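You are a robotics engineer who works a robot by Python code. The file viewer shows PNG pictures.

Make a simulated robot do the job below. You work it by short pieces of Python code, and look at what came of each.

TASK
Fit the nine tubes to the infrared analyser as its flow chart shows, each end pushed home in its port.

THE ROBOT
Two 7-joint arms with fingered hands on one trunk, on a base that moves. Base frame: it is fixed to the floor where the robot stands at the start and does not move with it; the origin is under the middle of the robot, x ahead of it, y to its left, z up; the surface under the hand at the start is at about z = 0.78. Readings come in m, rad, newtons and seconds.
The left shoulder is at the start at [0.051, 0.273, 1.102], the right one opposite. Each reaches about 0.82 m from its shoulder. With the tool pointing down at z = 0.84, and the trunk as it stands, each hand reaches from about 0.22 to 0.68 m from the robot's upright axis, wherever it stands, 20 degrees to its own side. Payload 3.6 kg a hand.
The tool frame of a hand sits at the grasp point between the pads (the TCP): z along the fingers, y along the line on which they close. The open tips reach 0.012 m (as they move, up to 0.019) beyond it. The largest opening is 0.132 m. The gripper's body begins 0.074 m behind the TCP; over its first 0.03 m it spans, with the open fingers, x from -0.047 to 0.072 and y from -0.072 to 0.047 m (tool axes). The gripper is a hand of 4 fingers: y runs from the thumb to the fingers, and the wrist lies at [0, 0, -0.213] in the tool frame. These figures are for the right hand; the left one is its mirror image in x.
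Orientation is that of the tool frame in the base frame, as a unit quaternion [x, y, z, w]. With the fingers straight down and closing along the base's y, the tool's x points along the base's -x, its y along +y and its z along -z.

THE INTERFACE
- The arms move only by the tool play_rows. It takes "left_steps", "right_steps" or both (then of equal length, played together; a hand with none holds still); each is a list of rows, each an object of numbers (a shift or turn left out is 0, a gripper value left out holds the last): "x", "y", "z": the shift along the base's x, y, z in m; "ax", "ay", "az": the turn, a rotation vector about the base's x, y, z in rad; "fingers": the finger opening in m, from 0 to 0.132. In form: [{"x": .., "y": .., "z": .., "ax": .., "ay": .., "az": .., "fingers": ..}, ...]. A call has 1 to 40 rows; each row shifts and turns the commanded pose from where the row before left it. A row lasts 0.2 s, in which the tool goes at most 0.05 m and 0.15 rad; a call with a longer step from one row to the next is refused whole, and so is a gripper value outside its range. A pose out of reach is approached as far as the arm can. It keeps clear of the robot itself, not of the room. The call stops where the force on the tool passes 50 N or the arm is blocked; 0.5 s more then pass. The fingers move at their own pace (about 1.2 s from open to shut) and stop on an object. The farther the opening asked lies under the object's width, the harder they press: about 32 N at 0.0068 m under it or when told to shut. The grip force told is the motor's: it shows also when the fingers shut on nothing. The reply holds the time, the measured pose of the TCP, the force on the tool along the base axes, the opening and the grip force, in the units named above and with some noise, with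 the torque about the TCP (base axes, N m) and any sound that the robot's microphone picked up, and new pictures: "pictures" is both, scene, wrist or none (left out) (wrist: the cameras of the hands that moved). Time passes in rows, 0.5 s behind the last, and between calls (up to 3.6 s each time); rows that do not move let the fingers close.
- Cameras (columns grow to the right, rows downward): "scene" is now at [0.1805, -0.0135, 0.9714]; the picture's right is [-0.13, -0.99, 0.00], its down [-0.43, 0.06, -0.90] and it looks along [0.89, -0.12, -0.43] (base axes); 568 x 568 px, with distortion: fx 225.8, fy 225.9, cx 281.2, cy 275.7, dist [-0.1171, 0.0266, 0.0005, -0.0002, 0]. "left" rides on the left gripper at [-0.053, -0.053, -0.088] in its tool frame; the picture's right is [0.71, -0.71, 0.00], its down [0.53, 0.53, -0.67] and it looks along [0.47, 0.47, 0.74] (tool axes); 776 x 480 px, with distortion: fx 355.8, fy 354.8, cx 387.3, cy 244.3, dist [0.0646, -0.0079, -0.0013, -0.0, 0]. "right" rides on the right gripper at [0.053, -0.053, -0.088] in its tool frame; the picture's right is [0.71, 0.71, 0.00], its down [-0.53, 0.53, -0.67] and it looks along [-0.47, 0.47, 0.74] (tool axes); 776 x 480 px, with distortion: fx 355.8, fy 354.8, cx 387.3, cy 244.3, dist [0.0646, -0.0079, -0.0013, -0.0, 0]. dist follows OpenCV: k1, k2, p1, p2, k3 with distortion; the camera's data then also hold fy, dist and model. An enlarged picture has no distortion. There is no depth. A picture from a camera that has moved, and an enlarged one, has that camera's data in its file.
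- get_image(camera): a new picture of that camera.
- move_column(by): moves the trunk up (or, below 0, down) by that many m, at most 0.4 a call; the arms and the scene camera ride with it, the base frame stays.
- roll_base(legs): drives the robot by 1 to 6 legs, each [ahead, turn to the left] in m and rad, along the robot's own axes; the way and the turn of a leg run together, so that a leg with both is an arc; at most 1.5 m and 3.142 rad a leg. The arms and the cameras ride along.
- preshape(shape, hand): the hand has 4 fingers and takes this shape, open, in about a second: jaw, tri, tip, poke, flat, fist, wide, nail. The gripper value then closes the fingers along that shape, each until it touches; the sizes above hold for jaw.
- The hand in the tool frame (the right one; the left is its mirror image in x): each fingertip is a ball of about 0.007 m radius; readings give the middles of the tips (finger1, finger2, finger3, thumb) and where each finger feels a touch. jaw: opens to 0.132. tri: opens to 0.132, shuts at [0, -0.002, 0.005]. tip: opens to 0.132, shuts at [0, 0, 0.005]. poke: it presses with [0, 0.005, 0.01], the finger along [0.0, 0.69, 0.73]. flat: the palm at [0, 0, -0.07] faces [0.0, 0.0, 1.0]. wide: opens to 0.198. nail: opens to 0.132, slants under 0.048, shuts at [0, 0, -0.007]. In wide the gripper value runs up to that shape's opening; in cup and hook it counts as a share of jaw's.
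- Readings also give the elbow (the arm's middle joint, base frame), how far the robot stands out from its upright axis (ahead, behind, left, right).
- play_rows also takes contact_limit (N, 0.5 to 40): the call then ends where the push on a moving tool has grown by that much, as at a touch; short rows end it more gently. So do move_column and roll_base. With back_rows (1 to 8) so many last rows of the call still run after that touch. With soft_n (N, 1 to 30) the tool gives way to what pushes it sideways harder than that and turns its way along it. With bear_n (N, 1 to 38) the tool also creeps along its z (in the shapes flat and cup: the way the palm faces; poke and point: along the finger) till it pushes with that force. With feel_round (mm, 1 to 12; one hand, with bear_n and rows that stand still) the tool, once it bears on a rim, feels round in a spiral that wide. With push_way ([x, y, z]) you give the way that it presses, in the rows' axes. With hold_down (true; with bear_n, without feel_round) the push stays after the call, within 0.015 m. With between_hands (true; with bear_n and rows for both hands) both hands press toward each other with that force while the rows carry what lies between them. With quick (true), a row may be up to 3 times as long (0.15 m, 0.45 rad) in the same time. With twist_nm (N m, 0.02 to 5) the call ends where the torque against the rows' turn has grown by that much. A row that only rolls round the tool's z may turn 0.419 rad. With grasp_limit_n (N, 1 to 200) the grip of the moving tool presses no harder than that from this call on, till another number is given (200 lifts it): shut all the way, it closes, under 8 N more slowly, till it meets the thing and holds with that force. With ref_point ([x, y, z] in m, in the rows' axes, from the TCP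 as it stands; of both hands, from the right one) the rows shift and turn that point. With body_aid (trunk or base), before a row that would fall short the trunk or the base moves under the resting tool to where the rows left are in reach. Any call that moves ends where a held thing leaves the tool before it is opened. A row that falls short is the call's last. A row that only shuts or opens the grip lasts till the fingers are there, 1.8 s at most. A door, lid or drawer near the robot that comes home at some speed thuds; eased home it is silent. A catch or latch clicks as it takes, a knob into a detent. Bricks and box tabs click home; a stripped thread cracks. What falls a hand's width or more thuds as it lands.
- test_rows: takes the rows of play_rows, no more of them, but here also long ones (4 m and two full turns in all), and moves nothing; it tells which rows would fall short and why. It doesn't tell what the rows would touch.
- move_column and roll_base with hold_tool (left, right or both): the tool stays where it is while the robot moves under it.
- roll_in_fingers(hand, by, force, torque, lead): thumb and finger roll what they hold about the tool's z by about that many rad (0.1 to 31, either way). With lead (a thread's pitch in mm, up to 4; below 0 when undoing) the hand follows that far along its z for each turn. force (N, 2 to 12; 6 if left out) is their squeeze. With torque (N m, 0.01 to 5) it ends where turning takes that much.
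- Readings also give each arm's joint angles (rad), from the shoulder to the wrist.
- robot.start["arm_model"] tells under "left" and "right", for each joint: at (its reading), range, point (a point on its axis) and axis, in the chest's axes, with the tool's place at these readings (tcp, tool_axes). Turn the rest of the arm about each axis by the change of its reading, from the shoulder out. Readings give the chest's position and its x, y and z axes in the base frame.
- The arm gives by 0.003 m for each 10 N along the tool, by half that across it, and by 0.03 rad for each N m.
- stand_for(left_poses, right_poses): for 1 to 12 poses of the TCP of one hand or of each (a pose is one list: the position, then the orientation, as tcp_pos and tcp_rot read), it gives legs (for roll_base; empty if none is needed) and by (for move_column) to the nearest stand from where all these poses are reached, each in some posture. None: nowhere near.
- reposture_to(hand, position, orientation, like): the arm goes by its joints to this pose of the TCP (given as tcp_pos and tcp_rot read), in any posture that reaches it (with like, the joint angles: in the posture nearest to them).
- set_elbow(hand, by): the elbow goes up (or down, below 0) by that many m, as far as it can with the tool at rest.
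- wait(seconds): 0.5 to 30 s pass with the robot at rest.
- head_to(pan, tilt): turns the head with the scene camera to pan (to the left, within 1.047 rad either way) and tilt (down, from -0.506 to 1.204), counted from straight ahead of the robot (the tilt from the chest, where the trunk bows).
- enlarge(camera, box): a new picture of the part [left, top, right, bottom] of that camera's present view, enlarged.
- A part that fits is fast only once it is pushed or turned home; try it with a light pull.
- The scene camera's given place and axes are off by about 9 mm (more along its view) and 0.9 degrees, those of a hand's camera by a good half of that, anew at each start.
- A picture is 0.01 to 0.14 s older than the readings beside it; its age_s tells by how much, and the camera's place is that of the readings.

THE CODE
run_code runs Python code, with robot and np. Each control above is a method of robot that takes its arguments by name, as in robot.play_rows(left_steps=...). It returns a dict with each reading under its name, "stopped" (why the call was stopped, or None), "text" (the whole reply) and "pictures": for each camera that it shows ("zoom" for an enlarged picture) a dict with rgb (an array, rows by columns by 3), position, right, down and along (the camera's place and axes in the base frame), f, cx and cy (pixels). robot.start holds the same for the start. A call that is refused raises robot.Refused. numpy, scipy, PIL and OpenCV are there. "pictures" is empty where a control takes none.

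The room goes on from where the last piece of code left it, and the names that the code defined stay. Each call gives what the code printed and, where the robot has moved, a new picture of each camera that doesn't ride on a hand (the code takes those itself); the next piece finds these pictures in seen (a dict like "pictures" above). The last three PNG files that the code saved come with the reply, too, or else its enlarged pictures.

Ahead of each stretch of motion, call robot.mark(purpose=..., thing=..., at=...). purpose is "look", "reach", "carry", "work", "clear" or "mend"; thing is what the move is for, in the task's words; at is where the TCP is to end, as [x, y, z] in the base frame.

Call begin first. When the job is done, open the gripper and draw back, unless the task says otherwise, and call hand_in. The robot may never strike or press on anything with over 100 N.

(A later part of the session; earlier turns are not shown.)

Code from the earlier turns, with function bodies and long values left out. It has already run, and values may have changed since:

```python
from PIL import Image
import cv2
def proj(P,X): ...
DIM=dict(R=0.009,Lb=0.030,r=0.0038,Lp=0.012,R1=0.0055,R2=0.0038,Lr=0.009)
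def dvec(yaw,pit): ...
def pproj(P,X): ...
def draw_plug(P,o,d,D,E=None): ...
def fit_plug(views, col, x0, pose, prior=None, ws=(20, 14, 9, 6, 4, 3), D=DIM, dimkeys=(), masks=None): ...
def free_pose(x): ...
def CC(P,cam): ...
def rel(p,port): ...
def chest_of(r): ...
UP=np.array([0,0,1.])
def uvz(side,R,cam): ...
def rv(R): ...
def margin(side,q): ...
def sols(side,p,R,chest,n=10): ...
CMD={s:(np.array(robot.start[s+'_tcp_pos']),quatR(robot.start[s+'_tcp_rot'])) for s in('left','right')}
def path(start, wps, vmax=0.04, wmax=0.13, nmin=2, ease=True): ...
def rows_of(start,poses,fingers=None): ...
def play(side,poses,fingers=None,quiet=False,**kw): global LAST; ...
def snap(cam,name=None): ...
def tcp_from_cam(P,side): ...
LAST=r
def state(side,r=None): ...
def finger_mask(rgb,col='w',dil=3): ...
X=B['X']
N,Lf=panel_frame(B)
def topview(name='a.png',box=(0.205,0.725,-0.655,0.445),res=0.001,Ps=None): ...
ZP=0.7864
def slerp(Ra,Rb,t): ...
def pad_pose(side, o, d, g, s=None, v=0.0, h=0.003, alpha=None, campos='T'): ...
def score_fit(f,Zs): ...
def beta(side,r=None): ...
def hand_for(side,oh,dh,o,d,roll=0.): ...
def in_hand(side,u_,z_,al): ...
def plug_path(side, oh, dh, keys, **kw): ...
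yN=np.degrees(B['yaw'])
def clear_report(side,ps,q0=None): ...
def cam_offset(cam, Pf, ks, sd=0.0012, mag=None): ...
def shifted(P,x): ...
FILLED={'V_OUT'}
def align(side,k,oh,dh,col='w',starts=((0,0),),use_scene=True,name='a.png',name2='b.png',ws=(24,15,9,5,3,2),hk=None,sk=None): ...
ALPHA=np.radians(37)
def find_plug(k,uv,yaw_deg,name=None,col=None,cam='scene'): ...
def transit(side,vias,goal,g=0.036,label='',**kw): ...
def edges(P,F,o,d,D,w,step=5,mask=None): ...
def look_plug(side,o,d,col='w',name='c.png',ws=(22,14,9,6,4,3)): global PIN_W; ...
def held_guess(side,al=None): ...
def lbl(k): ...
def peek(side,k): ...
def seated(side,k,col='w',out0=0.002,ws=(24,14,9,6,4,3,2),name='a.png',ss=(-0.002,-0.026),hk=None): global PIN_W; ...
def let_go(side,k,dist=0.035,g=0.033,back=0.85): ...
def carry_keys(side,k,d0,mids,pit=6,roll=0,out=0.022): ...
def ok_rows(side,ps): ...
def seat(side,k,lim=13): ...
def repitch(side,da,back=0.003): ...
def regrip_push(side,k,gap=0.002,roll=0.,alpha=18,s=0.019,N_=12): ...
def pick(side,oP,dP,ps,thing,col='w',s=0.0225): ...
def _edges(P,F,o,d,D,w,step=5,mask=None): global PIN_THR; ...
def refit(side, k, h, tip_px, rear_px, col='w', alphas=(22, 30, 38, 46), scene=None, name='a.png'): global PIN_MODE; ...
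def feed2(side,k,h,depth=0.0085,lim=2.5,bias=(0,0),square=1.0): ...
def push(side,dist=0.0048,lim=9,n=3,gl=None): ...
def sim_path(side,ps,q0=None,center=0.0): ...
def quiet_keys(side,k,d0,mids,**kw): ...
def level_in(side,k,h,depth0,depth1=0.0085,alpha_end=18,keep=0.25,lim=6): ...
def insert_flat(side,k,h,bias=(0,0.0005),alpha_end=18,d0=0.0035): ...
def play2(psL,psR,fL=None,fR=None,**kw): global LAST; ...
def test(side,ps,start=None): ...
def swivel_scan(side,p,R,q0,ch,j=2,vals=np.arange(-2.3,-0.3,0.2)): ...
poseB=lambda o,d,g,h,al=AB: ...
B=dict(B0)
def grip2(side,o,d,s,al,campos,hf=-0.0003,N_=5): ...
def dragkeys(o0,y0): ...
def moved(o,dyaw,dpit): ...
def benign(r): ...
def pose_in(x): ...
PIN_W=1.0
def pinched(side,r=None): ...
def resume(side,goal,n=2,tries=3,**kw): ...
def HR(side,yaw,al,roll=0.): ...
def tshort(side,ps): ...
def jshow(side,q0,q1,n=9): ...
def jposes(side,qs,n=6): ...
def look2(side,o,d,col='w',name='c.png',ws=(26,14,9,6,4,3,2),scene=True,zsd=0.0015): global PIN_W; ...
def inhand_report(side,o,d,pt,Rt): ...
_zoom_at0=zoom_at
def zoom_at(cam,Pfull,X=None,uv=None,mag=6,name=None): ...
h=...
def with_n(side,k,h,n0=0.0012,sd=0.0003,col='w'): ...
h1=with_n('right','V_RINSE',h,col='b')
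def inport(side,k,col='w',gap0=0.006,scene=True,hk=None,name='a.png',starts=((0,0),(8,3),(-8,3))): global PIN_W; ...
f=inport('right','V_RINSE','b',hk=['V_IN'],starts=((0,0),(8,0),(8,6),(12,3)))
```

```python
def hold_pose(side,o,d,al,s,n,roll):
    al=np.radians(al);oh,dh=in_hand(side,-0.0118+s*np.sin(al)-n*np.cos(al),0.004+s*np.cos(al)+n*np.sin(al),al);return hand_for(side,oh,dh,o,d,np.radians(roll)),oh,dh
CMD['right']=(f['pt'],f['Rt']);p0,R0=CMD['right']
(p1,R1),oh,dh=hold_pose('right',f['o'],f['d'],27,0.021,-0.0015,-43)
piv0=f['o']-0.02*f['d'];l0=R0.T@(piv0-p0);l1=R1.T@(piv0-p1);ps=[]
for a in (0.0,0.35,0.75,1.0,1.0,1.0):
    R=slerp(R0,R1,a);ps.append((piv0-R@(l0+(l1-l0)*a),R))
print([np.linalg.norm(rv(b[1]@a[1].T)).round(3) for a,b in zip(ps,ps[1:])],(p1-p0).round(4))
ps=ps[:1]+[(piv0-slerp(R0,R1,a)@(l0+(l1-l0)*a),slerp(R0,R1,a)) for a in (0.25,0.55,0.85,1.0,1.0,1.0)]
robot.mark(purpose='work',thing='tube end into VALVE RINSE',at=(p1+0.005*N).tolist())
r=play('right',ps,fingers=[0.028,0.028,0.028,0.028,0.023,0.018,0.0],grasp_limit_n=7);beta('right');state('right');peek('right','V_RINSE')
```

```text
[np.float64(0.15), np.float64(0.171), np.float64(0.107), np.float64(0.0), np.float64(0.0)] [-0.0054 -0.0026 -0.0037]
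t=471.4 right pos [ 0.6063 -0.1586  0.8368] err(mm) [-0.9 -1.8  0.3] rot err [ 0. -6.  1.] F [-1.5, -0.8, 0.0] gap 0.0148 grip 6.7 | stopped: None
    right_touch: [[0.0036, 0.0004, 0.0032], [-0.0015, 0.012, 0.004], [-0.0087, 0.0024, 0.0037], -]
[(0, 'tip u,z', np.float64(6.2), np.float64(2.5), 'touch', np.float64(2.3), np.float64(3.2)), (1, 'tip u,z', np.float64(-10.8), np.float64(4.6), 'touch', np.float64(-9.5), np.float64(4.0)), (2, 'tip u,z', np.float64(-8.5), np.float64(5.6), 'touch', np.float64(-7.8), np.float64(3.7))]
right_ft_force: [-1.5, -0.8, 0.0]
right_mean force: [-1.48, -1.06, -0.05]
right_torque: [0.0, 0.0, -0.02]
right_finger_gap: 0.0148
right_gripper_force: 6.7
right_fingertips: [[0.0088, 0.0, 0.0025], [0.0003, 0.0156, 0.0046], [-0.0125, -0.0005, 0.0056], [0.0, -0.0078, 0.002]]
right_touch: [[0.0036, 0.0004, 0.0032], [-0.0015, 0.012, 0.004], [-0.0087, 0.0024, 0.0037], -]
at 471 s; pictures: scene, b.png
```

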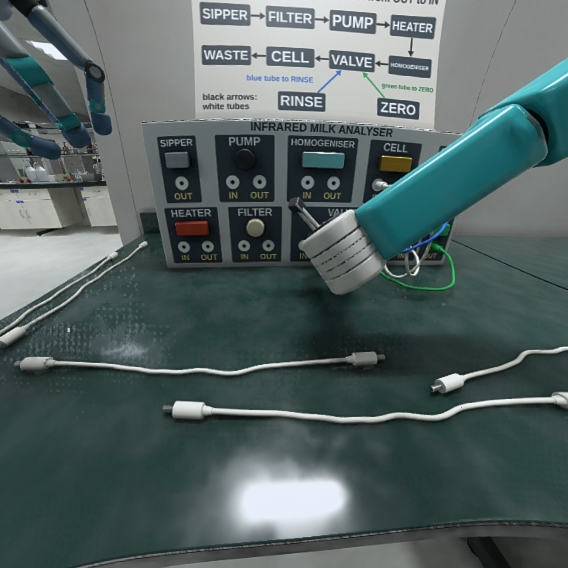

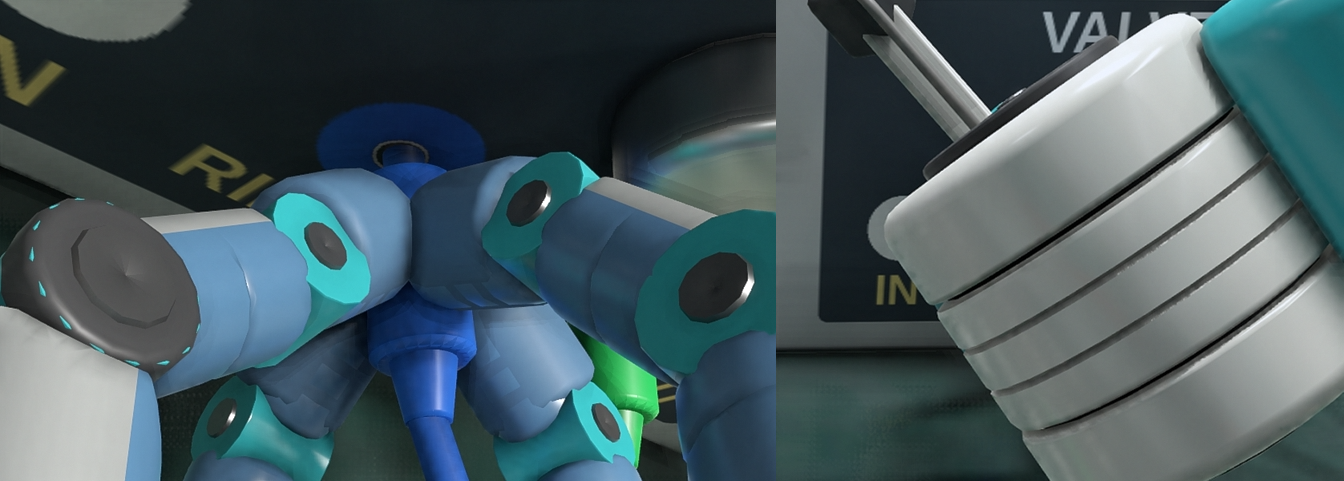

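```python
ok=push('right',0.009,lim=12,n=4,gl=11);beta('right')
if ok: FILLED.add('V_RINSE')
peek('right','V_RINSE')
```

```text
t=472.7 right pos [ 0.6128 -0.158   0.836 ] err(mm) [-3.4 -0.6 -0.5] rot err [ 1. -3.  1.] F [-6.8, 1.1, 0.1] gap 0.0141 grip 10.8 | stopped: None
    right_touch: [[0.0044, 0.0001, 0.006], [-0.0019, 0.0116, 0.0041], [-0.0106, 0.0018, 0.0049], -]
    heard: snap
  SNAP
[(0, 'tip u,z', np.float64(4.9), np.float64(2.1), 'touch', np.float64(3.0), np.float64(6.0)), (1, 'tip u,z', np.float64(-10.8), np.float64(4.6), 'touch', np.float64(-9.5), np.float64(4.1)), (2, 'tip u,z', np.float64(-8.5), np.float64(5.6), 'touch', np.float64(-8.8), np.float64(4.9))]
at 473 s; pictures: scene, b.png
```

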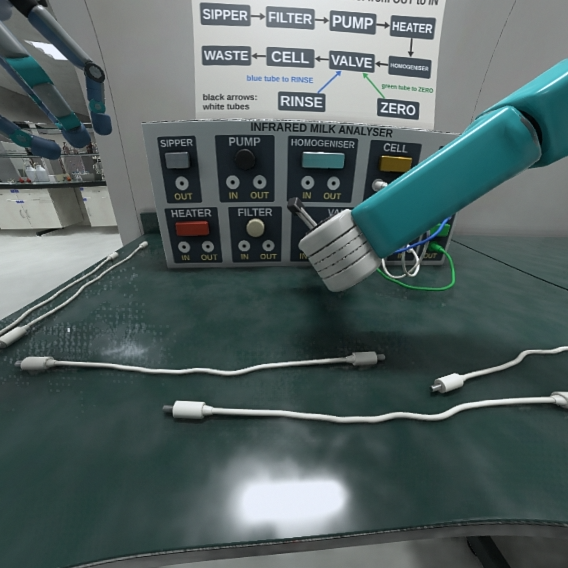

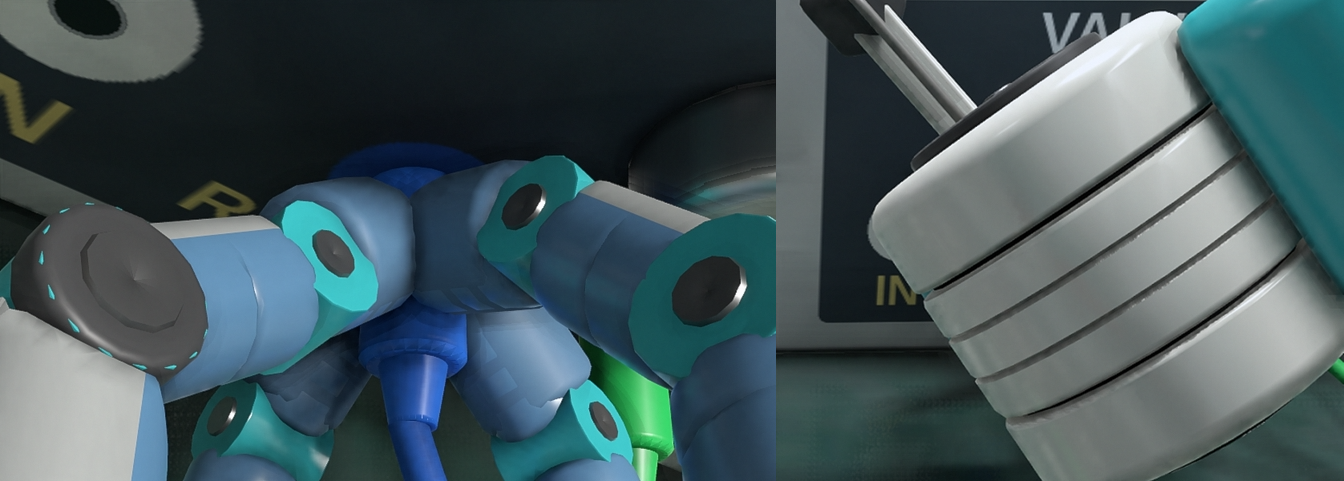

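```python
r=let_go('right','V_RINSE',dist=0.08,back=0.7)
oP,dP=find_plug('T3L',(451,382),97,name='a.png')
hov=pad_pose('right',oP,dP,0.034,h=0.02);ch=chest_of(LAST);print(LAST['right_joint angles'])
ps=transit('right',[((0.46,-0.135,0.885),0.3),((0.355,-0.17,0.88),0.8)],hov);print(sim_path('right',ps)[::2].round(2))
snap('right','b.png');topview('c.png');
```

```text
t=474.2 right pos [ 0.5576 -0.1378  0.8615] err(mm) [-1.1 -0.6  1.3] rot err [ 1. -6.  4.] F [0.3, 0.3, 0.1] gap 0.0349 grip 0.1 | stopped: None
T3L o [ 0.3144 -0.1896  0.7863] yaw,pitch [96.9 -0.1] [0.11] [0.98] moved(mm) [-0.7  3.   0.1]
[1.59, 0.532, -1.885, 1.874, 0.304, -1.726, -2.456]
n 15 wrist min z 0.934, min to panel 0.282 | palm min z 0.872 | cam min z 0.950, to panel 0.151
every row is in reach
[[ 1.6   0.57 -1.89  1.95  0.3  -1.7  -2.46  1.  ]
 [ 1.66  0.75 -1.9   2.25  0.26 -1.56 -2.48  1.  ]
 [ 1.69  0.93 -1.94  2.43  0.19 -1.31 -2.54  1.  ]
 [ 1.72  1.14 -2.    2.51  0.13 -0.95 -2.62  1.  ]
 [ 1.83  1.3  -2.17  2.5   0.04 -0.51 -2.65  1.  ]
 [ 1.9   1.4  -2.29  2.42  0.02 -0.07 -2.75  1.  ]
 [ 1.79  1.42 -2.3   2.27 -0.04  0.3  -2.85  1.  ]
 [ 1.68  1.38 -2.28  2.16 -0.06  0.47 -2.93  1.  ]]
at 474 s; pictures: scene, a.png, b.png, c.png
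```

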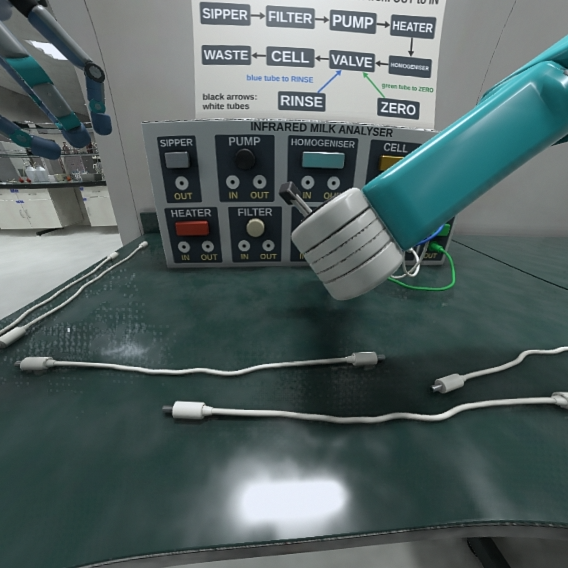

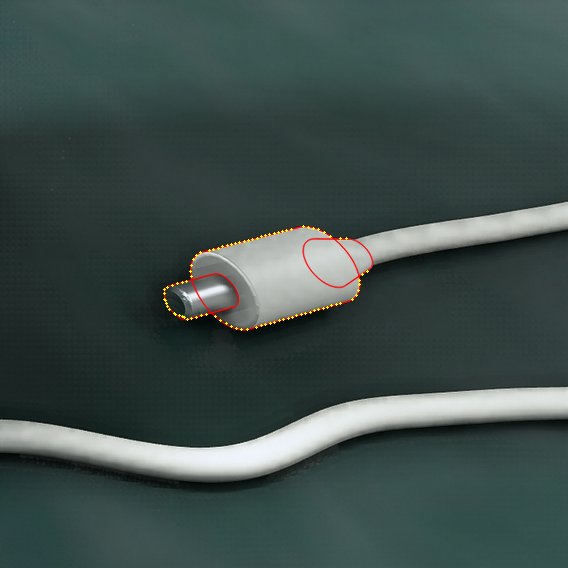

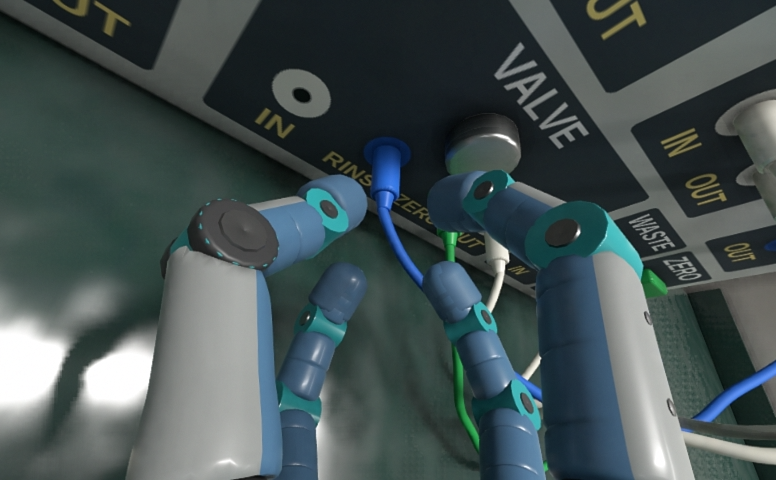

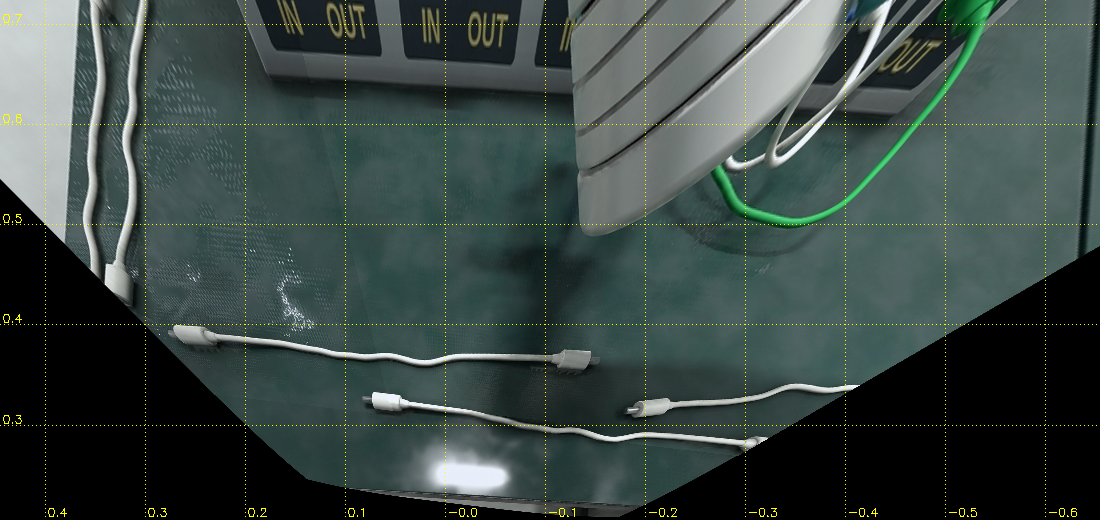

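```python
def grip(side,o,d,s=0.0222,hf=-0.001,N_=5):
    h0=(CMD[side][0]-pad_pose(side,o,d,0.034,s,0,0)[0])[2]
    W=([(None,0.034,0.5*(h0+0.006))] if h0>0.013 else [])+[(None,0.034,0.0062),(0.030,0.030,0.0030),(0.026,0.026,0.0011),(0.022,0.022,0.0008+hf),(0.018,0.019,0.0003+hf),(0.0,0.017,hf)]
    ps=[pad_pose(side,o,d,gp,s,0,h_) for g,gp,h_ in W];ps.append(ps[-1]);fs=[w[0] for w in W]+[0.0]
    r=play(side,ps,fingers=fs,grasp_limit_n=N_);beta(side)
    P=snap(side);Z=zoom_at(side,P,uv=(388,255),mag=3);im=Z['rgb'][:,138:638];Ps=snap('scene');uv=proj(CC(Ps,'scene'),o-0.015*d+0.01*UP)
    if 0<uv[0]<568 and 0<uv[1]<568: im=np.hstack([im,zoom_at('scene',Ps,uv=uv,mag=6)['rgb'][43:524]])
    Image.fromarray(im).save('b.png');return r
def pick(side,oP,dP,ps,thing,col='w',s=0.0222,f0=None,purpose='reach'):
    robot.mark(purpose=purpose,thing=thing,at=pad_pose(side,oP,dP,0.017,h=0)[0].tolist())
    r=play(side,ps,fingers=f0);print(r[side+'_joint angles'])
    if r['stopped']: return None
    oP,dP,f=look_plug(side,oP,dP,col=col)
    if f['inl'][0]>0.7 and len(f['Es'][0][0])>60: grip(side,oP,dP,s=s);return dP
    print('NOT GRIPPED');return None
dP=pick('right',oP,dP,ps,'white tube, end for VALVE IN')
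if dP is not None:
    mids=[((0.365,-0.18,0.835),80,6,3),((0.445,-0.14,0.85),48,8,7),((0.535,-0.114,0.836),12,6,8)]
    ps,oh,dh=carry_keys('right','V_IN',dP,mids,pit=3,roll=8)
```

```text
t=477.9 right pos [ 0.3153 -0.2057  0.8239] err(mm) [-0.9 -0.7  0.3] rot err [ 5.  2. -1.] F [0.2, -0.5, -0.2] gap 0.0359 grip 0.1 | stopped: None
[1.318, 1.504, -1.792, 2.192, -0.511, 0.548, -2.491]
  plug [ 0.314  -0.1897  0.7865] yaw 97.1 142 [0.14] [1.0] vs expected mm [-0.4 -0.1  0.1] | hand err [-0.3 -0.4 -0.1]
t=480.6 right pos [ 0.3139 -0.2091  0.8014] err(mm) [-2.4 -0.7  3.5] rot err [-10.   6.  -2.] F [-2.5, -0.4, 11.7] gap 0.0 grip 4.8 | stopped: None
    right_touch: [-, [-0.0036, 0.0132, 0.0054], [-0.0119, 0.0049, 0.005], -]
[(1, 'tip u,z', np.float64(-12.9), np.float64(4.4), 'touch', np.float64(-11.9), np.float64(5.4)), (2, 'tip u,z', np.float64(-9.9), np.float64(4.1), 'touch', np.float64(-11.9), np.float64(5.0))]
n 16 wrist min z 0.940, min to panel 0.229 | palm min z 0.861 | cam min z 0.940, to panel 0.087
every row is in reach
at 481 s; pictures: scene, c.png, b.png
```

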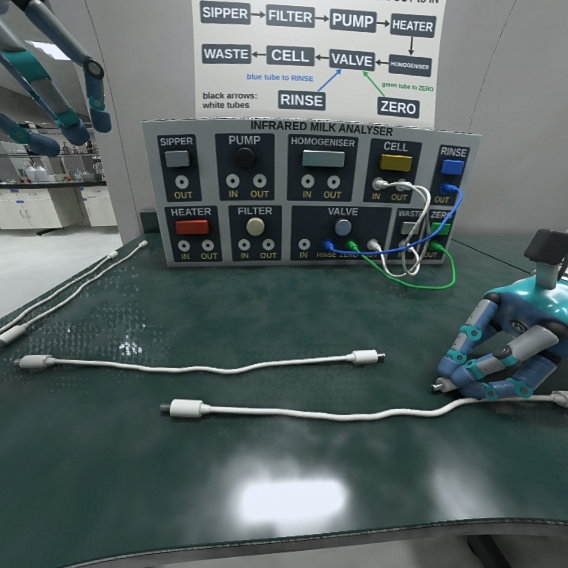

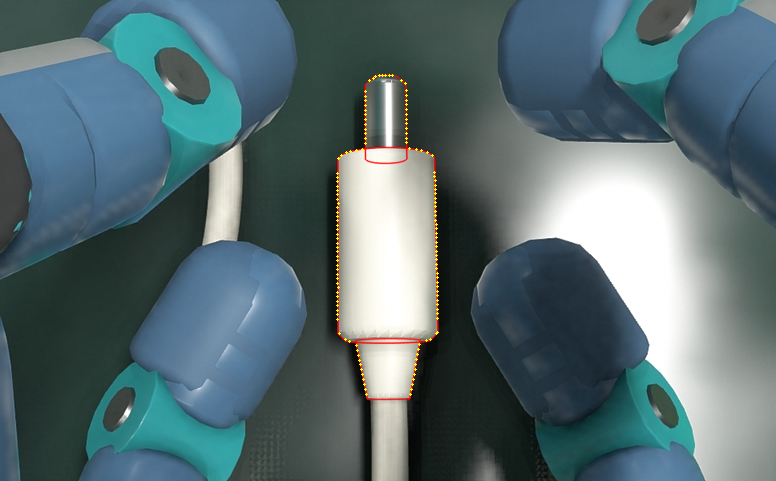

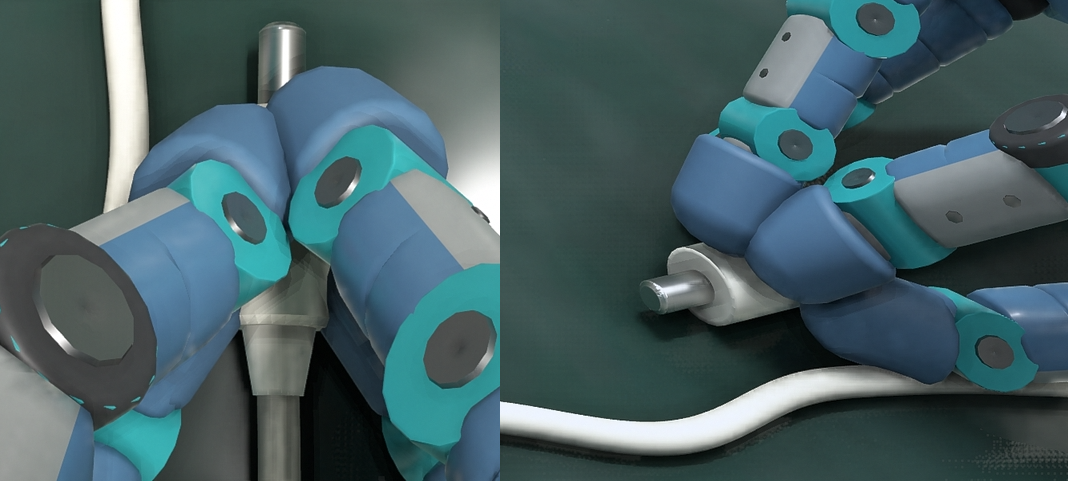

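```python
o_,d_=np.array([0.314,-0.1897,ZP]),dP;AL2=np.radians(44)
robot.mark(purpose='mend',thing='white tube, end for VALVE IN',at=pad_pose('right',o_,d_,0.017,h=0,alpha=AL2)[0].tolist())
ps=[pad_pose('right',o_,d_,0.02,0.0222,0,0.002),pad_pose('right',o_,d_,0.028,0.0222,0,0.0035,np.radians(41)),pad_pose('right',o_,d_,0.029,0.0222,0,0.003,AL2)]
r=play('right',ps,fingers=[0.029,0.029,0.029]);state('right')
oP,dP,f=look_plug('right',o_,d_)
```

```text
t=481.8 right pos [ 0.3155 -0.2034  0.8044] err(mm) [-0.3  0.6  0. ] rot err [-2. -2. -3.] F [-0.2, 0.4, 1.2] gap 0.0291 grip 0.0 | stopped: None
right_ft_force: [-0.2, 0.4, 1.2]
right_torque: [0.03, 0.04, 0.0]
right_finger_gap: 0.0291
right_gripper_force: 0.0
right_fingertips: [[0.0214, -0.0003, 0.0061], [0.0001, 0.0215, 0.0053], [-0.0211, 0.0, 0.0056], [0.0006, -0.0213, 0.0051]]
  plug [ 0.3155 -0.1888  0.7866] yaw 96.0 162 [0.22] [1.0] vs expected mm [1.5 0.9 0.2] | hand err [-0.8  1.   0.8]
at 482 s; pictures: scene, c.png
```

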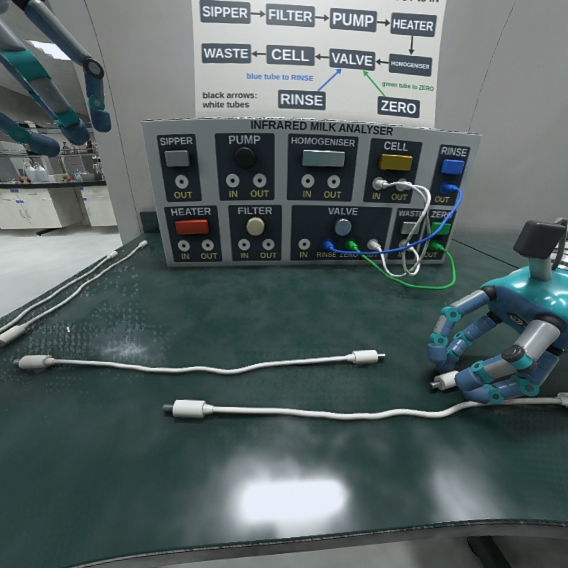

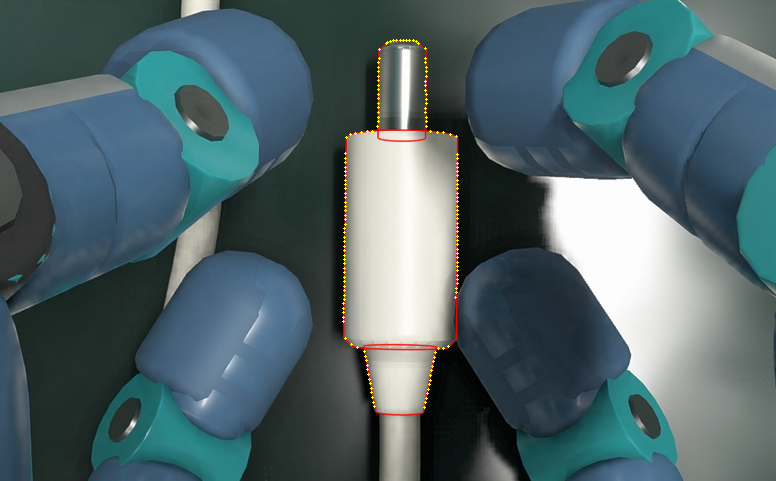

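```python
def close_on(side,o,d,al,hf=-0.001,s=0.0222,W=None):
    W=W or [(0.026,0.026,0.0015),(0.023,0.023,0.001+hf),(0.0195,0.02,0.0003+hf),(0.0,0.018,hf)]
    ps=[pad_pose(side,o,d,gp,s,0,h_,al) for g,gp,h_ in W];ps.append(ps[-1])
    r=play(side,ps,fingers=[w[0] for w in W]+[0.0],grasp_limit_n=5);beta(side)
    P=snap(side);Z=zoom_at(side,P,uv=(388,255),mag=3);im=Z['rgb'][:,138:638];Ps=snap('scene');uv=proj(CC(Ps,'scene'),o-0.015*d+0.01*UP)
    if 0<uv[0]<568 and 0<uv[1]<568: im=np.hstack([im,zoom_at('scene',Ps,uv=uv,mag=6)['rgb'][43:524]])
    Image.fromarray(im).save('b.png');return r
r=close_on('right',oP,dP,AL2)
```

```text
t=487.8 right pos [ 0.3171 -0.2072  0.7993] err(mm) [-0.2 -1.4  1.6] rot err [-6.  3.  6.] F [-2.4, -1.7, 7.4] gap 0.0162 grip 4.9 | stopped: None
    right_touch: [-, [-0.0026, 0.0141, 0.0067], [-0.012, 0.0033, 0.0053], -]
[(1, 'tip u,z', np.float64(-11.7), np.float64(5.4), 'touch', np.float64(-11.8), np.float64(6.7)), (2, 'tip u,z', np.float64(-9.6), np.float64(4.2), 'touch', np.float64(-10.8), np.float64(5.3))]
at 490 s; pictures: scene, b.png
```

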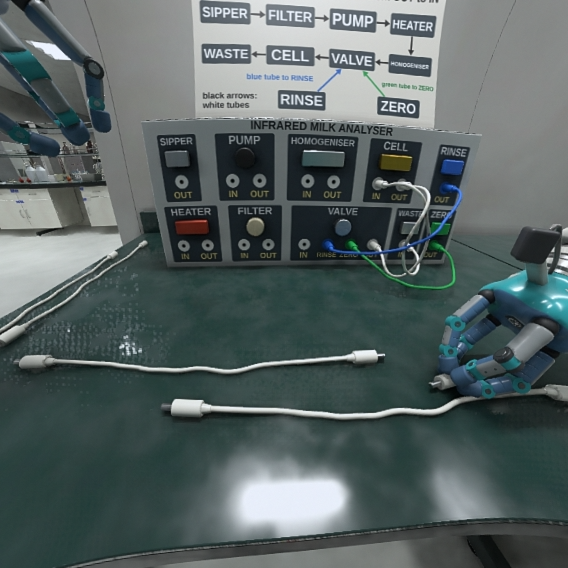

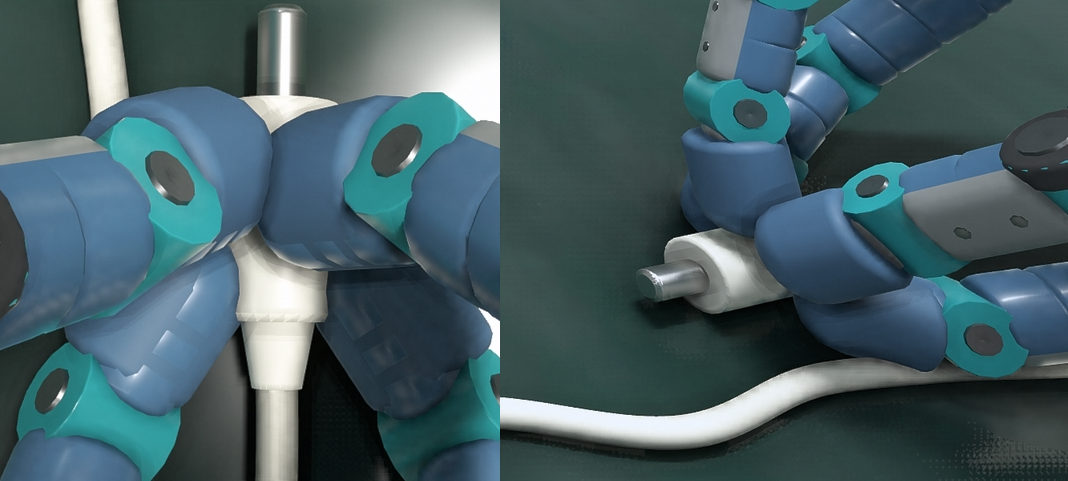

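```python
def carry_keys(side,k,d0,mids,pit=6,roll=0,out=0.022,al=None,quiet=False,vmax=0.033):
    al=ALPHA if al is None else al
    oh,dh=in_hand(side,-0.0118+0.022*np.sin(al)-0.002*np.cos(al),0.004+0.022*np.cos(al)+0.002*np.sin(al),al)
    p0,R0=CMD[side];o0=p0+R0@oh;y0=np.degrees(np.arctan2(d0[1],d0[0]));pt0=np.degrees(np.arcsin(d0[2]))
    if abs(y0-mids[0][1])>180: y0+=360*np.sign(mids[0][1]-y0)
    dT=dvec(B['yaw'],np.radians(pit));oT=X[k]-out*N-0.012*dT
    keys=[(o0,y0,pt0,0),(o0+[0,0,0.018],y0,pt0+1.5,0)]+[(np.array(m[0],float) if len(m[0])==3 else oT-m[0][0]*N+m[0][1]*Lf,m[1],m[2],m[3]) for m in mids]+[(oT,yN,pit,roll)]
    ps=plug_path(side,oh,dh,keys,vmax=vmax,wmax=0.13)
    if not quiet: clear_report(side,ps)
    return ps,oh,dh
mids=[((0.365,-0.18,0.835),80,8,3),((0.445,-0.14,0.85),48,10,7),((0.535,-0.114,0.834),12,7,8)]
ps,oh,dh=carry_keys('right','V_IN',dP,mids,pit=5,roll=8,al=AL2)
if ok_rows('right',ps):
    robot.mark(purpose='carry',thing='white tube to VALVE IN',at=ps[-1][0].tolist())
    r=play('right',ps,grasp_limit_n=7);beta('right');print(r['right_joint angles'])
    snap('right','c.png')
    if not r['stopped']:
        h=align('right','V_IN',oh,dh,starts=((0,0),(6,0),(-6,0)),hk=['V_IN','FIL_OUT'],sk=['FIL_IN','PUMP_IN'],use_scene=False,name2=None)
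```

```text
n 16 wrist min z 0.958, min to panel 0.217 | palm min z 0.868 | cam min z 0.942, to panel 0.075
every row is in reach
t=496.0 right pos [ 0.5848 -0.1118  0.8406] err(mm) [ 1.6 -0.2  0.7] rot err [-3.  0. -0.] F [-0.1, -0.3, -0.5] gap 0.0157 grip 6.9 | stopped: None
    right_touch: [-, [-0.0024, 0.0131, 0.0065], [-0.0128, 0.0034, 0.0047], -]
[(1, 'tip u,z', np.float64(-11.7), np.float64(5.4), 'touch', np.float64(-11.0), np.float64(6.5)), (2, 'tip u,z', np.float64(-9.8), np.float64(5.0), 'touch', np.float64(-11.5), np.float64(4.7))]
[1.691, 0.691, -1.876, 1.831, 0.539, -1.082, -1.796]
  right panel seen off (out,left,up) [-0.63  0.48 -0.74] inliers {'V_IN': 117, 'FIL_OUT': 112}
  scene panel seen off (out,left,up) [-0.28 -0.06 -0.04] inliers {'FIL_IN': 120, 'PUMP_IN': 120}
  starts [(121, [-3.7, 6.3]), (121, [-3.7, 6.3]), (121, [-3.7, 6.3])]
  plug yaw,pitch to port [-0.1  6.3] n [105, 48] [0.2, 0.29] [0.99, 0.85] | in hand [ 2.3 -0.4 23.2] alpha 45.1 yaw -0.1 s 23.6 n 3.7
  TIP (out,left,up) mm [19.81 -1.14 -0.35]
at 502 s; pictures: scene, c.png, a.png
```

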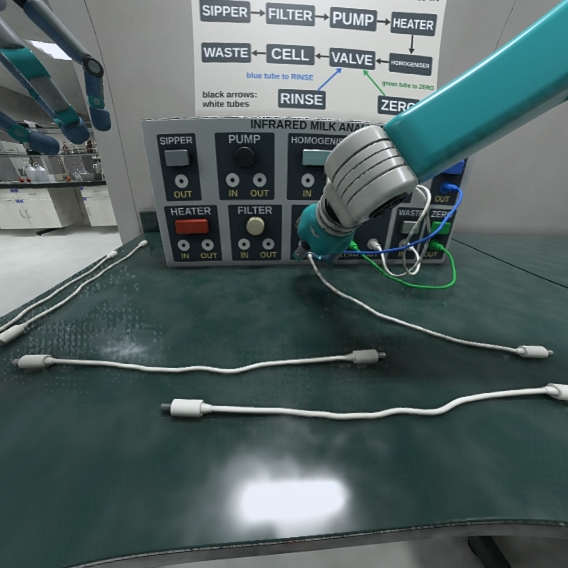

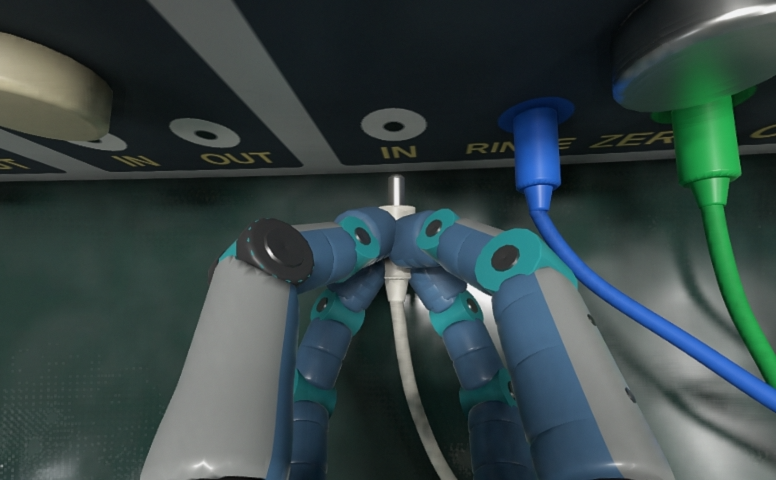

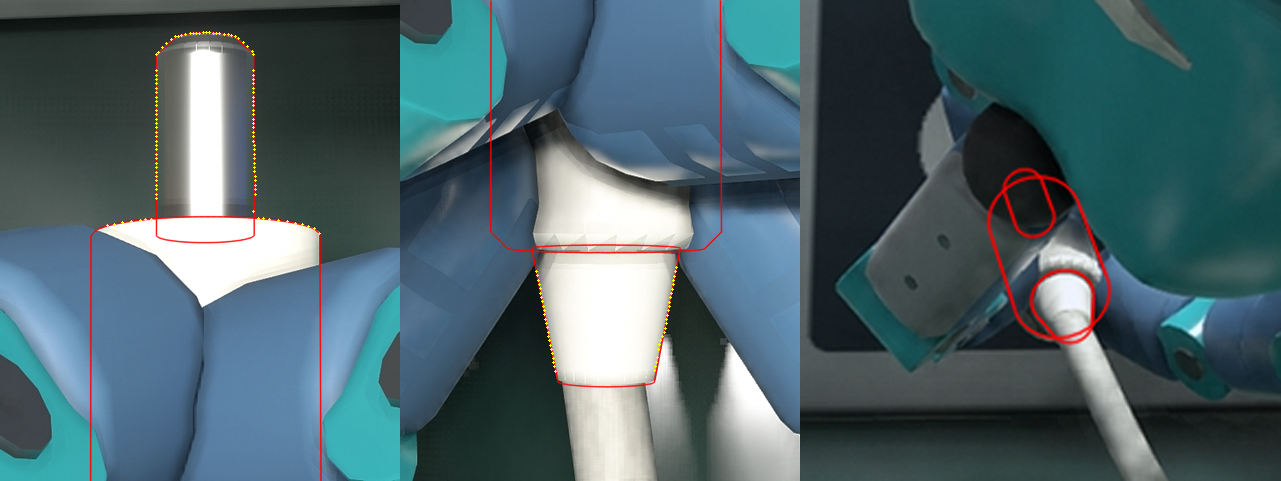

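```python
r,dep=feed2('right','V_IN',h,depth=0.0085,lim=3.0,square=0.6);beta('right');ok=False
if dep>0.005:
    ok=push('right',0.012-dep+0.0035,lim=12,n=3,gl=9);beta('right')
if ok: FILLED.add('V_IN')
peek('right','V_IN')
```

```text
t=504.3 right pos [ 0.613  -0.1145  0.8416] err(mm) [ 0.2 -1.3 -1.2] rot err [2. 3. 1.] F [-0.1, 1.2, 0.3] gap 0.0157 grip 7.1 | stopped: None
    right_touch: [-, [-0.003, 0.0131, 0.0049], [-0.012, 0.0031, 0.0058], -]
  pin depth by travel: 8.9 mm
[(1, 'tip u,z', np.float64(-11.7), np.float64(5.4), 'touch', np.float64(-11.4), np.float64(4.9)), (2, 'tip u,z', np.float64(-9.8), np.float64(5.0), 'touch', np.float64(-10.7), np.float64(5.8))]
t=505.9 right pos [ 0.6156 -0.1132  0.8423] err(mm) [-3.8  0.4 -0.5] rot err [4. 2. 2.] F [-6.1, 0.2, 4.0] gap 0.0156 grip 8.3 | stopped: None
    right_touch: [-, [-0.0033, 0.0129, 0.0055], [-0.0121, 0.0031, 0.0049], -]
    heard: snap
  SNAP
[(1, 'tip u,z', np.float64(-10.5), np.float64(5.9), 'touch', np.float64(-11.5), np.float64(5.5)), (2, 'tip u,z', np.float64(-9.8), np.float64(3.8), 'touch', np.float64(-10.7), np.float64(4.9))]
at 508 s; pictures: scene, b.png
```

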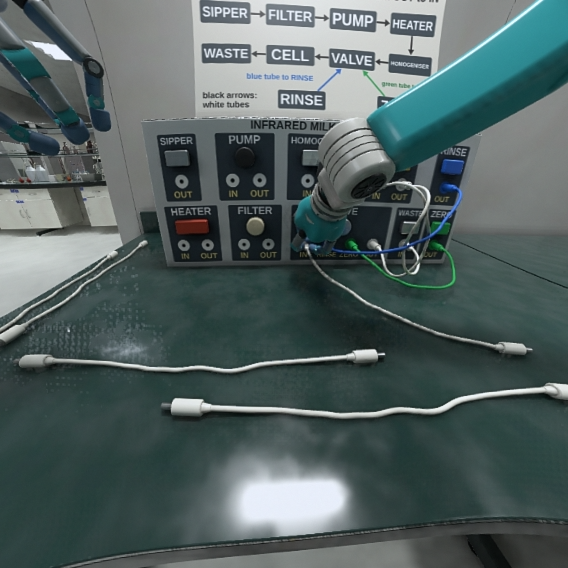

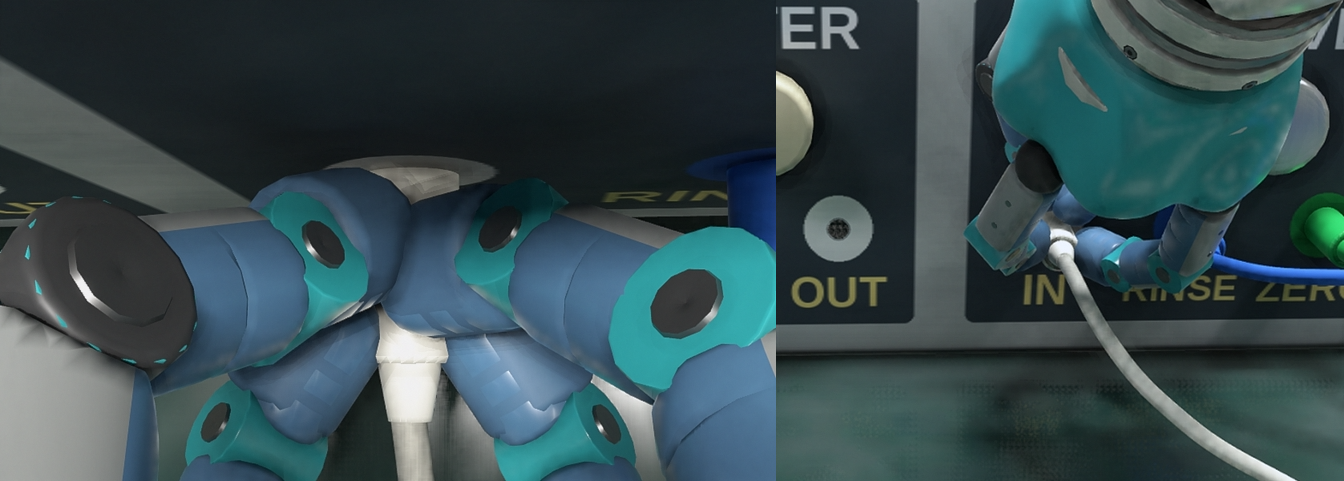

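```python
r=let_go('right','V_IN',dist=0.06,back=0.85)
oP,dP=find_plug('T3R',(512,349),-105,name='a.png');ch=chest_of(LAST);print(LAST['right_joint angles'])
for side in('right','left'):
    hov=pad_pose(side,oP,dP,0.034,h=0.02);print(side,'pick',[(q.round(2).tolist(),round(margin(side,q),2)) for q in sols(side,*hov,ch,n=10)[:3]])
    for roll in(-88,-70):
      for out in (0.034,0.0):
        g,oh,dh=hold_pose(side,X['HOM_OUT']-out*N,N,37,0.022,0.002,roll);print(' roll',roll,out,[(q.round(2).tolist(),round(margin(side,q),2)) for q in sols(side,*g,ch,n=10)[:3]])
```

```text
t=509.9 right pos [ 0.5662 -0.118   0.882 ] err(mm) [ 0.5 -1.8 -0.9] rot err [ 3.  1. -4.] F [-0.9, 0.0, 0.6] gap 0.0364 grip 0.1 | stopped: None
T3R o [ 0.3406 -0.3346  0.7859] yaw,pitch [-106.4   -0.1] [0.14] [0.89] moved(mm) [ 1.4 -0.6 -0.3]
[1.791, 0.778, -1.847, 1.93, 0.707, -1.072, -1.869]
right pick [([1.84, 0.67, -2.18, 1.94, -1.37, 1.62, 2.5], 0.39), ([1.82, 0.68, -2.16, 1.94, 1.76, -1.64, -0.64], 0.37)]
 roll -88 0.034 [([2.01, 0.18, -2.24, 1.52, -2.16, 1.8, 0.21], 0.21), ([2.14, 0.05, -2.42, 1.51, 1.18, -1.63, -2.84], 0.15)]
 roll -88 0.0 [([2.11, 0.02, -2.49, 1.37, 1.19, -1.53, -2.91], 0.07)]
 roll -70 0.034 [([2.12, 0.25, -2.23, 1.6, 1.1, -1.61, -2.7], 0.3)]
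 roll -70 0.0 [([2.01, 0.29, -2.15, 1.47, -2.17, 1.63, 0.31], 0.38), ([2.08, 0.23, -2.25, 1.46, 1.07, -1.54, -2.78], 0.22)]
left pick [([1.57, -0.2, -1.53, 0.87, -0.83, 0.57, -1.77], 0.2), ([1.48, -0.21, -1.38, 0.87, 2.05, -0.64, 1.47], 0.19), ([1.89, -0.27, -2.05, 0.86, 0.39, 0.49, -2.4], 0.14)]
 roll -88 0.034 [([1.17, 0.24, -1.14, 1.48, -0.35, -0.66, -0.95], 0.64), ([1.31, 0.29, -1.33, 1.48, 2.77, 0.72, 2.44], 0.09)]
 roll -88 0.0 [([1.21, 0.21, -1.13, 1.32, -0.36, -0.55, -0.9], 0.61)]
 roll -70 0.034 [([1.45, 0.32, -1.36, 1.51, 0.02, -0.79, -1.12], 0.72)]
 roll -70 0.0 [([1.38, 0.26, -1.23, 1.35, 0.06, -0.67, -1.31], 0.66)]
at 510 s; pictures: scene, a.png
```

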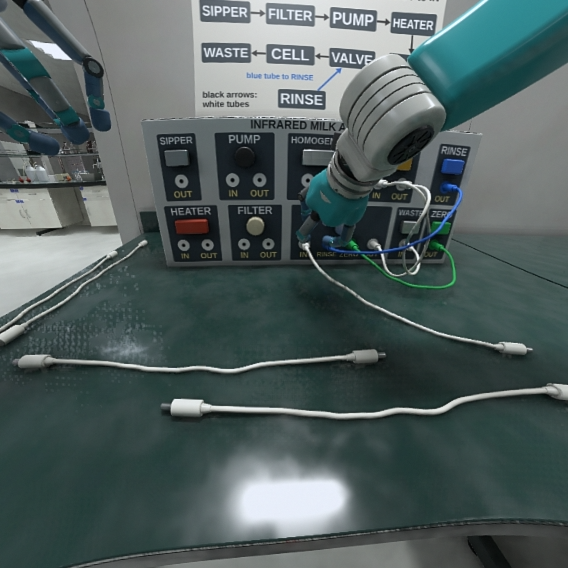

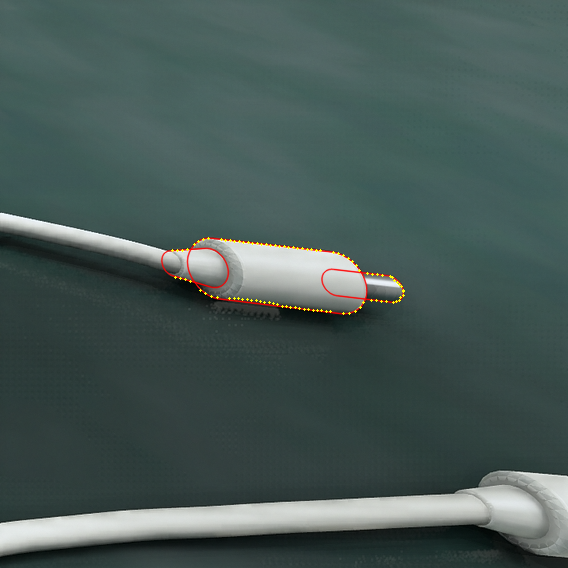

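```python
parkR=(np.array([0.50,-0.50,1.04]),HR('right',10,50))
psR=transit('right',[((0.51,-0.15,0.96),0.3),((0.48,-0.30,1.04),0.7)],parkR);print(sim_path('right',psR)[::3].round(2))
hov=pad_pose('left',oP,dP,0.034,h=0.02);print(LAST['left_joint angles'])
psL=transit('left',[((0.44,0.0,0.98),0.45),((0.365,-0.24,0.90),0.92)],hov);QL=sim_path('left',psL);print(QL[::2].round(2))
o1,d1=find_plug('T1L',(187,409),83)
for side in('left','right'):
    print(side,'T1L',[(q.round(2).tolist(),round(margin(side,q),2)) for q in sols(side,*pad_pose(side,o1,d1,0.02,h=0),ch,n=14)[:3]])
```

```text
n 14 wrist min z 1.041, min to panel 0.236 | palm min z 0.952 | cam min z 1.025, to panel 0.095
right hand would fall short: row 10, 11, 12, 13, 14 (row 10: joint 7 at its end (1 is at the shoulder); short by 0.036 m and 0.017 rad; another posture of the arm reaches the last pose; with body_aid the robot looks for a place from which the rows are in reach)
[[ 1.83  0.81 -1.84  1.99  0.74 -1.09 -1.89  1.  ]
 [ 2.04  1.12 -1.84  2.25  0.98 -1.06 -2.12  1.  ]
 [ 2.17  1.52 -1.89  2.3   1.26 -0.96 -2.63  1.  ]
 [ 2.68  1.7  -2.57  2.2   1.35 -0.76 -3.    0.  ]
 [ 2.55  1.77 -2.57  2.09  1.17 -0.71 -3.    0.  ]]
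[1.772, 1.244, -1.325, 2.012, -1.344, 1.189, 0.23]
n 17 wrist min z 0.952, min to panel 0.238 | palm min z 0.872 | cam min z 0.950, to panel 0.142
left hand would fall short: row 9, 10, 11, 12, 13, 14, 15, 16, 17 (row 9: the arm would meet the other arm; short by 0.024 m and 0.07 rad; the last pose is in reach with the trunk moved by -0.35 m; with body_aid the robot looks for a place from which the rows are in reach)
[[ 1.76  1.22 -1.32  2.03 -1.36  1.15  0.21  1.  ]
 [ 1.71  1.13 -1.3   2.03 -1.42  1.02  0.07  1.  ]
 [ 1.66  1.   -1.29  2.01 -1.48  0.91 -0.09  1.  ]
 [ 1.62  0.83 -1.29  1.94 -1.52  0.81 -0.27  1.  ]
 [ 1.59  0.63 -1.3   1.83 -1.55  0.73 -0.45  1.  ]
 [ 1.57  0.41 -1.31  1.67 -1.53  0.68 -0.69  1.  ]
 [ 1.51  0.17 -1.28  1.41 -1.43  0.69 -1.1   1.  ]
 [ 1.44 -0.09 -1.27  1.09 -1.37  0.7  -1.41  1.  ]
 [ 1.39 -0.23 -1.24  0.86 -1.32  0.73 -1.62  1.  ]]
T1L o [0.3235 0.0704 0.7863] yaw,pitch [83.8 -0. ] [0.14] [0.99] moved(mm) [ 1.1 -0.6  0. ]
left T1L [([1.94, -0.15, -2.0, 1.4, 1.98, -1.72, -0.75], 0.25), ([1.97, -0.16, -2.02, 1.4, -1.13, 1.69, 2.38], 0.24)]
right T1L [([0.78, 0.58, -1.11, 2.14, -2.27, 0.85, -0.73], 0.38), ([1.66, 0.59, -2.02, 2.14, -0.23, -0.39, -2.16], 0.38)]
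at 510 s; pictures: scene, 955_zoom.png
```

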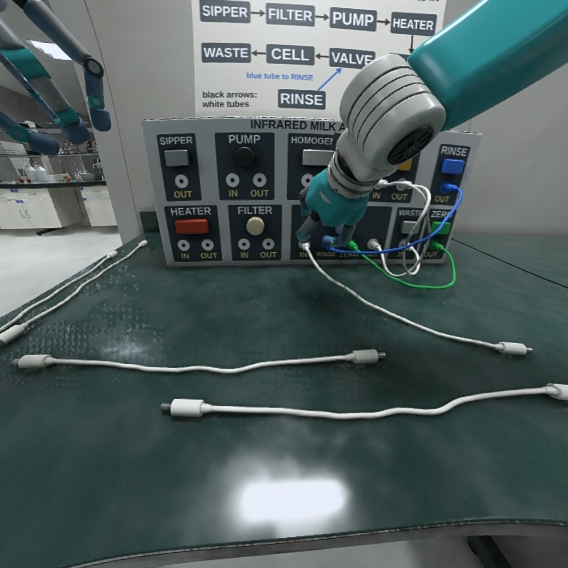

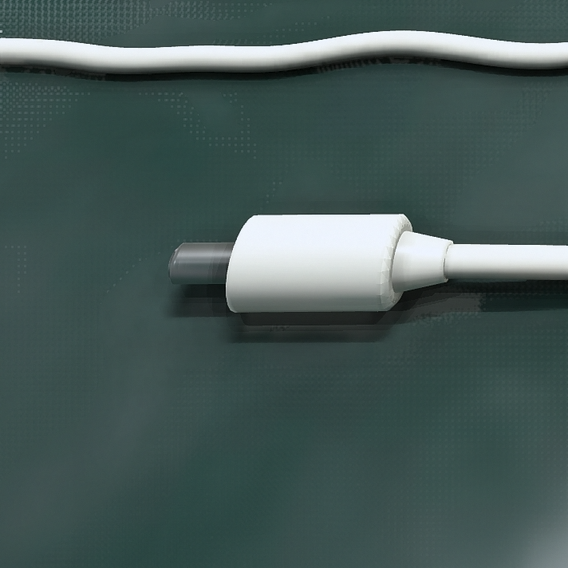

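```python
def pad2(psL,psR,lagL=0,lagR=0):
    psL=[CMD['left']]*lagL+list(psL);psR=[CMD['right']]*lagR+list(psR);n=max(len(psL),len(psR))
    return psL+[psL[-1]]*(n-len(psL)),psR+[psR[-1]]*(n-len(psR))
def test2(psL,psR):
    t=robot.test_rows(left_steps=rows_of(CMD['left'],psL[:40]),right_steps=rows_of(CMD['right'],psR[:40]))['text'].split('\n')[0];print(t[:420]);return 'every row' in t
parkR=(np.array([0.50,-0.55,1.03]),HR('right',-30,45))
psR=path(CMD['right'],[(np.array([0.52,-0.16,0.96]),HR('right',-10,44,8)),(np.array([0.50,-0.32,1.04]),HR('right',-22,46,4)),parkR],vmax=0.045);print(sim_path('right',psR)[::3].round(2))
a,b=pad2(psL,psR,lagL=1)
sv=CMD['left'];CMD['left']=pad_pose('left',oP,dP,0.017,h=0)
mids=[((0.35,-0.315,0.825),-98,0,-14),((0.385,-0.275,0.875),-75,0,-42),((0.44,-0.215,0.94),-42,0,-74),((0.53,-0.175,0.958),-14,0,-86)]
pc,oh,dh=carry_keys('left','HOM_OUT',dP,mids,pit=0,roll=-88,quiet=True);gp=CMD['left'];CMD['left']=sv
print(len(a),len(pc));print(sim_path('left',pc,q0=QL[-1,:7])[::3].round(2))
if test2(a,b):
    aa,bb=pad2(a+[gp]+pc[::2]+[pc[-1]],b);test2(aa,bb)
```

```text
[[ 1.83  0.81 -1.84  1.98  0.75 -1.11 -1.86  1.  ]
 [ 2.02  1.08 -1.8   2.2   1.02 -1.23 -1.93  1.  ]
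 [ 2.12  1.39 -1.83  2.23  1.19 -1.26 -2.19  1.  ]
 [ 2.1   1.67 -1.9   2.15  1.16 -1.2  -2.47  1.  ]
 [ 2.05  1.83 -1.95  1.98  1.15 -1.09 -2.73  1.  ]]
18 22
[[ 1.35 -0.22 -1.23  0.87 -1.31  0.72 -1.67  1.  ]
 [ 1.39 -0.11 -1.22  0.98 -1.25  0.76 -1.28  1.  ]
 [ 1.37  0.02 -1.22  1.15 -1.21  0.67 -0.9   1.  ]
 [ 1.35  0.18 -1.25  1.36 -1.23  0.46 -0.5   1.  ]
 [ 1.54  0.36 -1.55  1.57 -1.29 -0.04  0.1   1.  ]
 [ 1.8   0.38 -1.88  1.72 -0.73 -0.61  0.05  1.  ]
 [ 1.79  0.34 -1.89  1.68 -0.42 -0.89 -0.04  1.  ]
 [ 1.76  0.28 -1.88  1.48 -0.33 -0.91 -0.04  1.  ]]
left hand would fall short: row 17, 18 (row 17: the arm would meet the robot's body; short by 0.021 m and 0.017 rad; the last pose is in reach with the trunk moved by -0.35 m; with body_aid the robot looks for a place from which the rows are in reach)
at 510 s; pictures: scene
```

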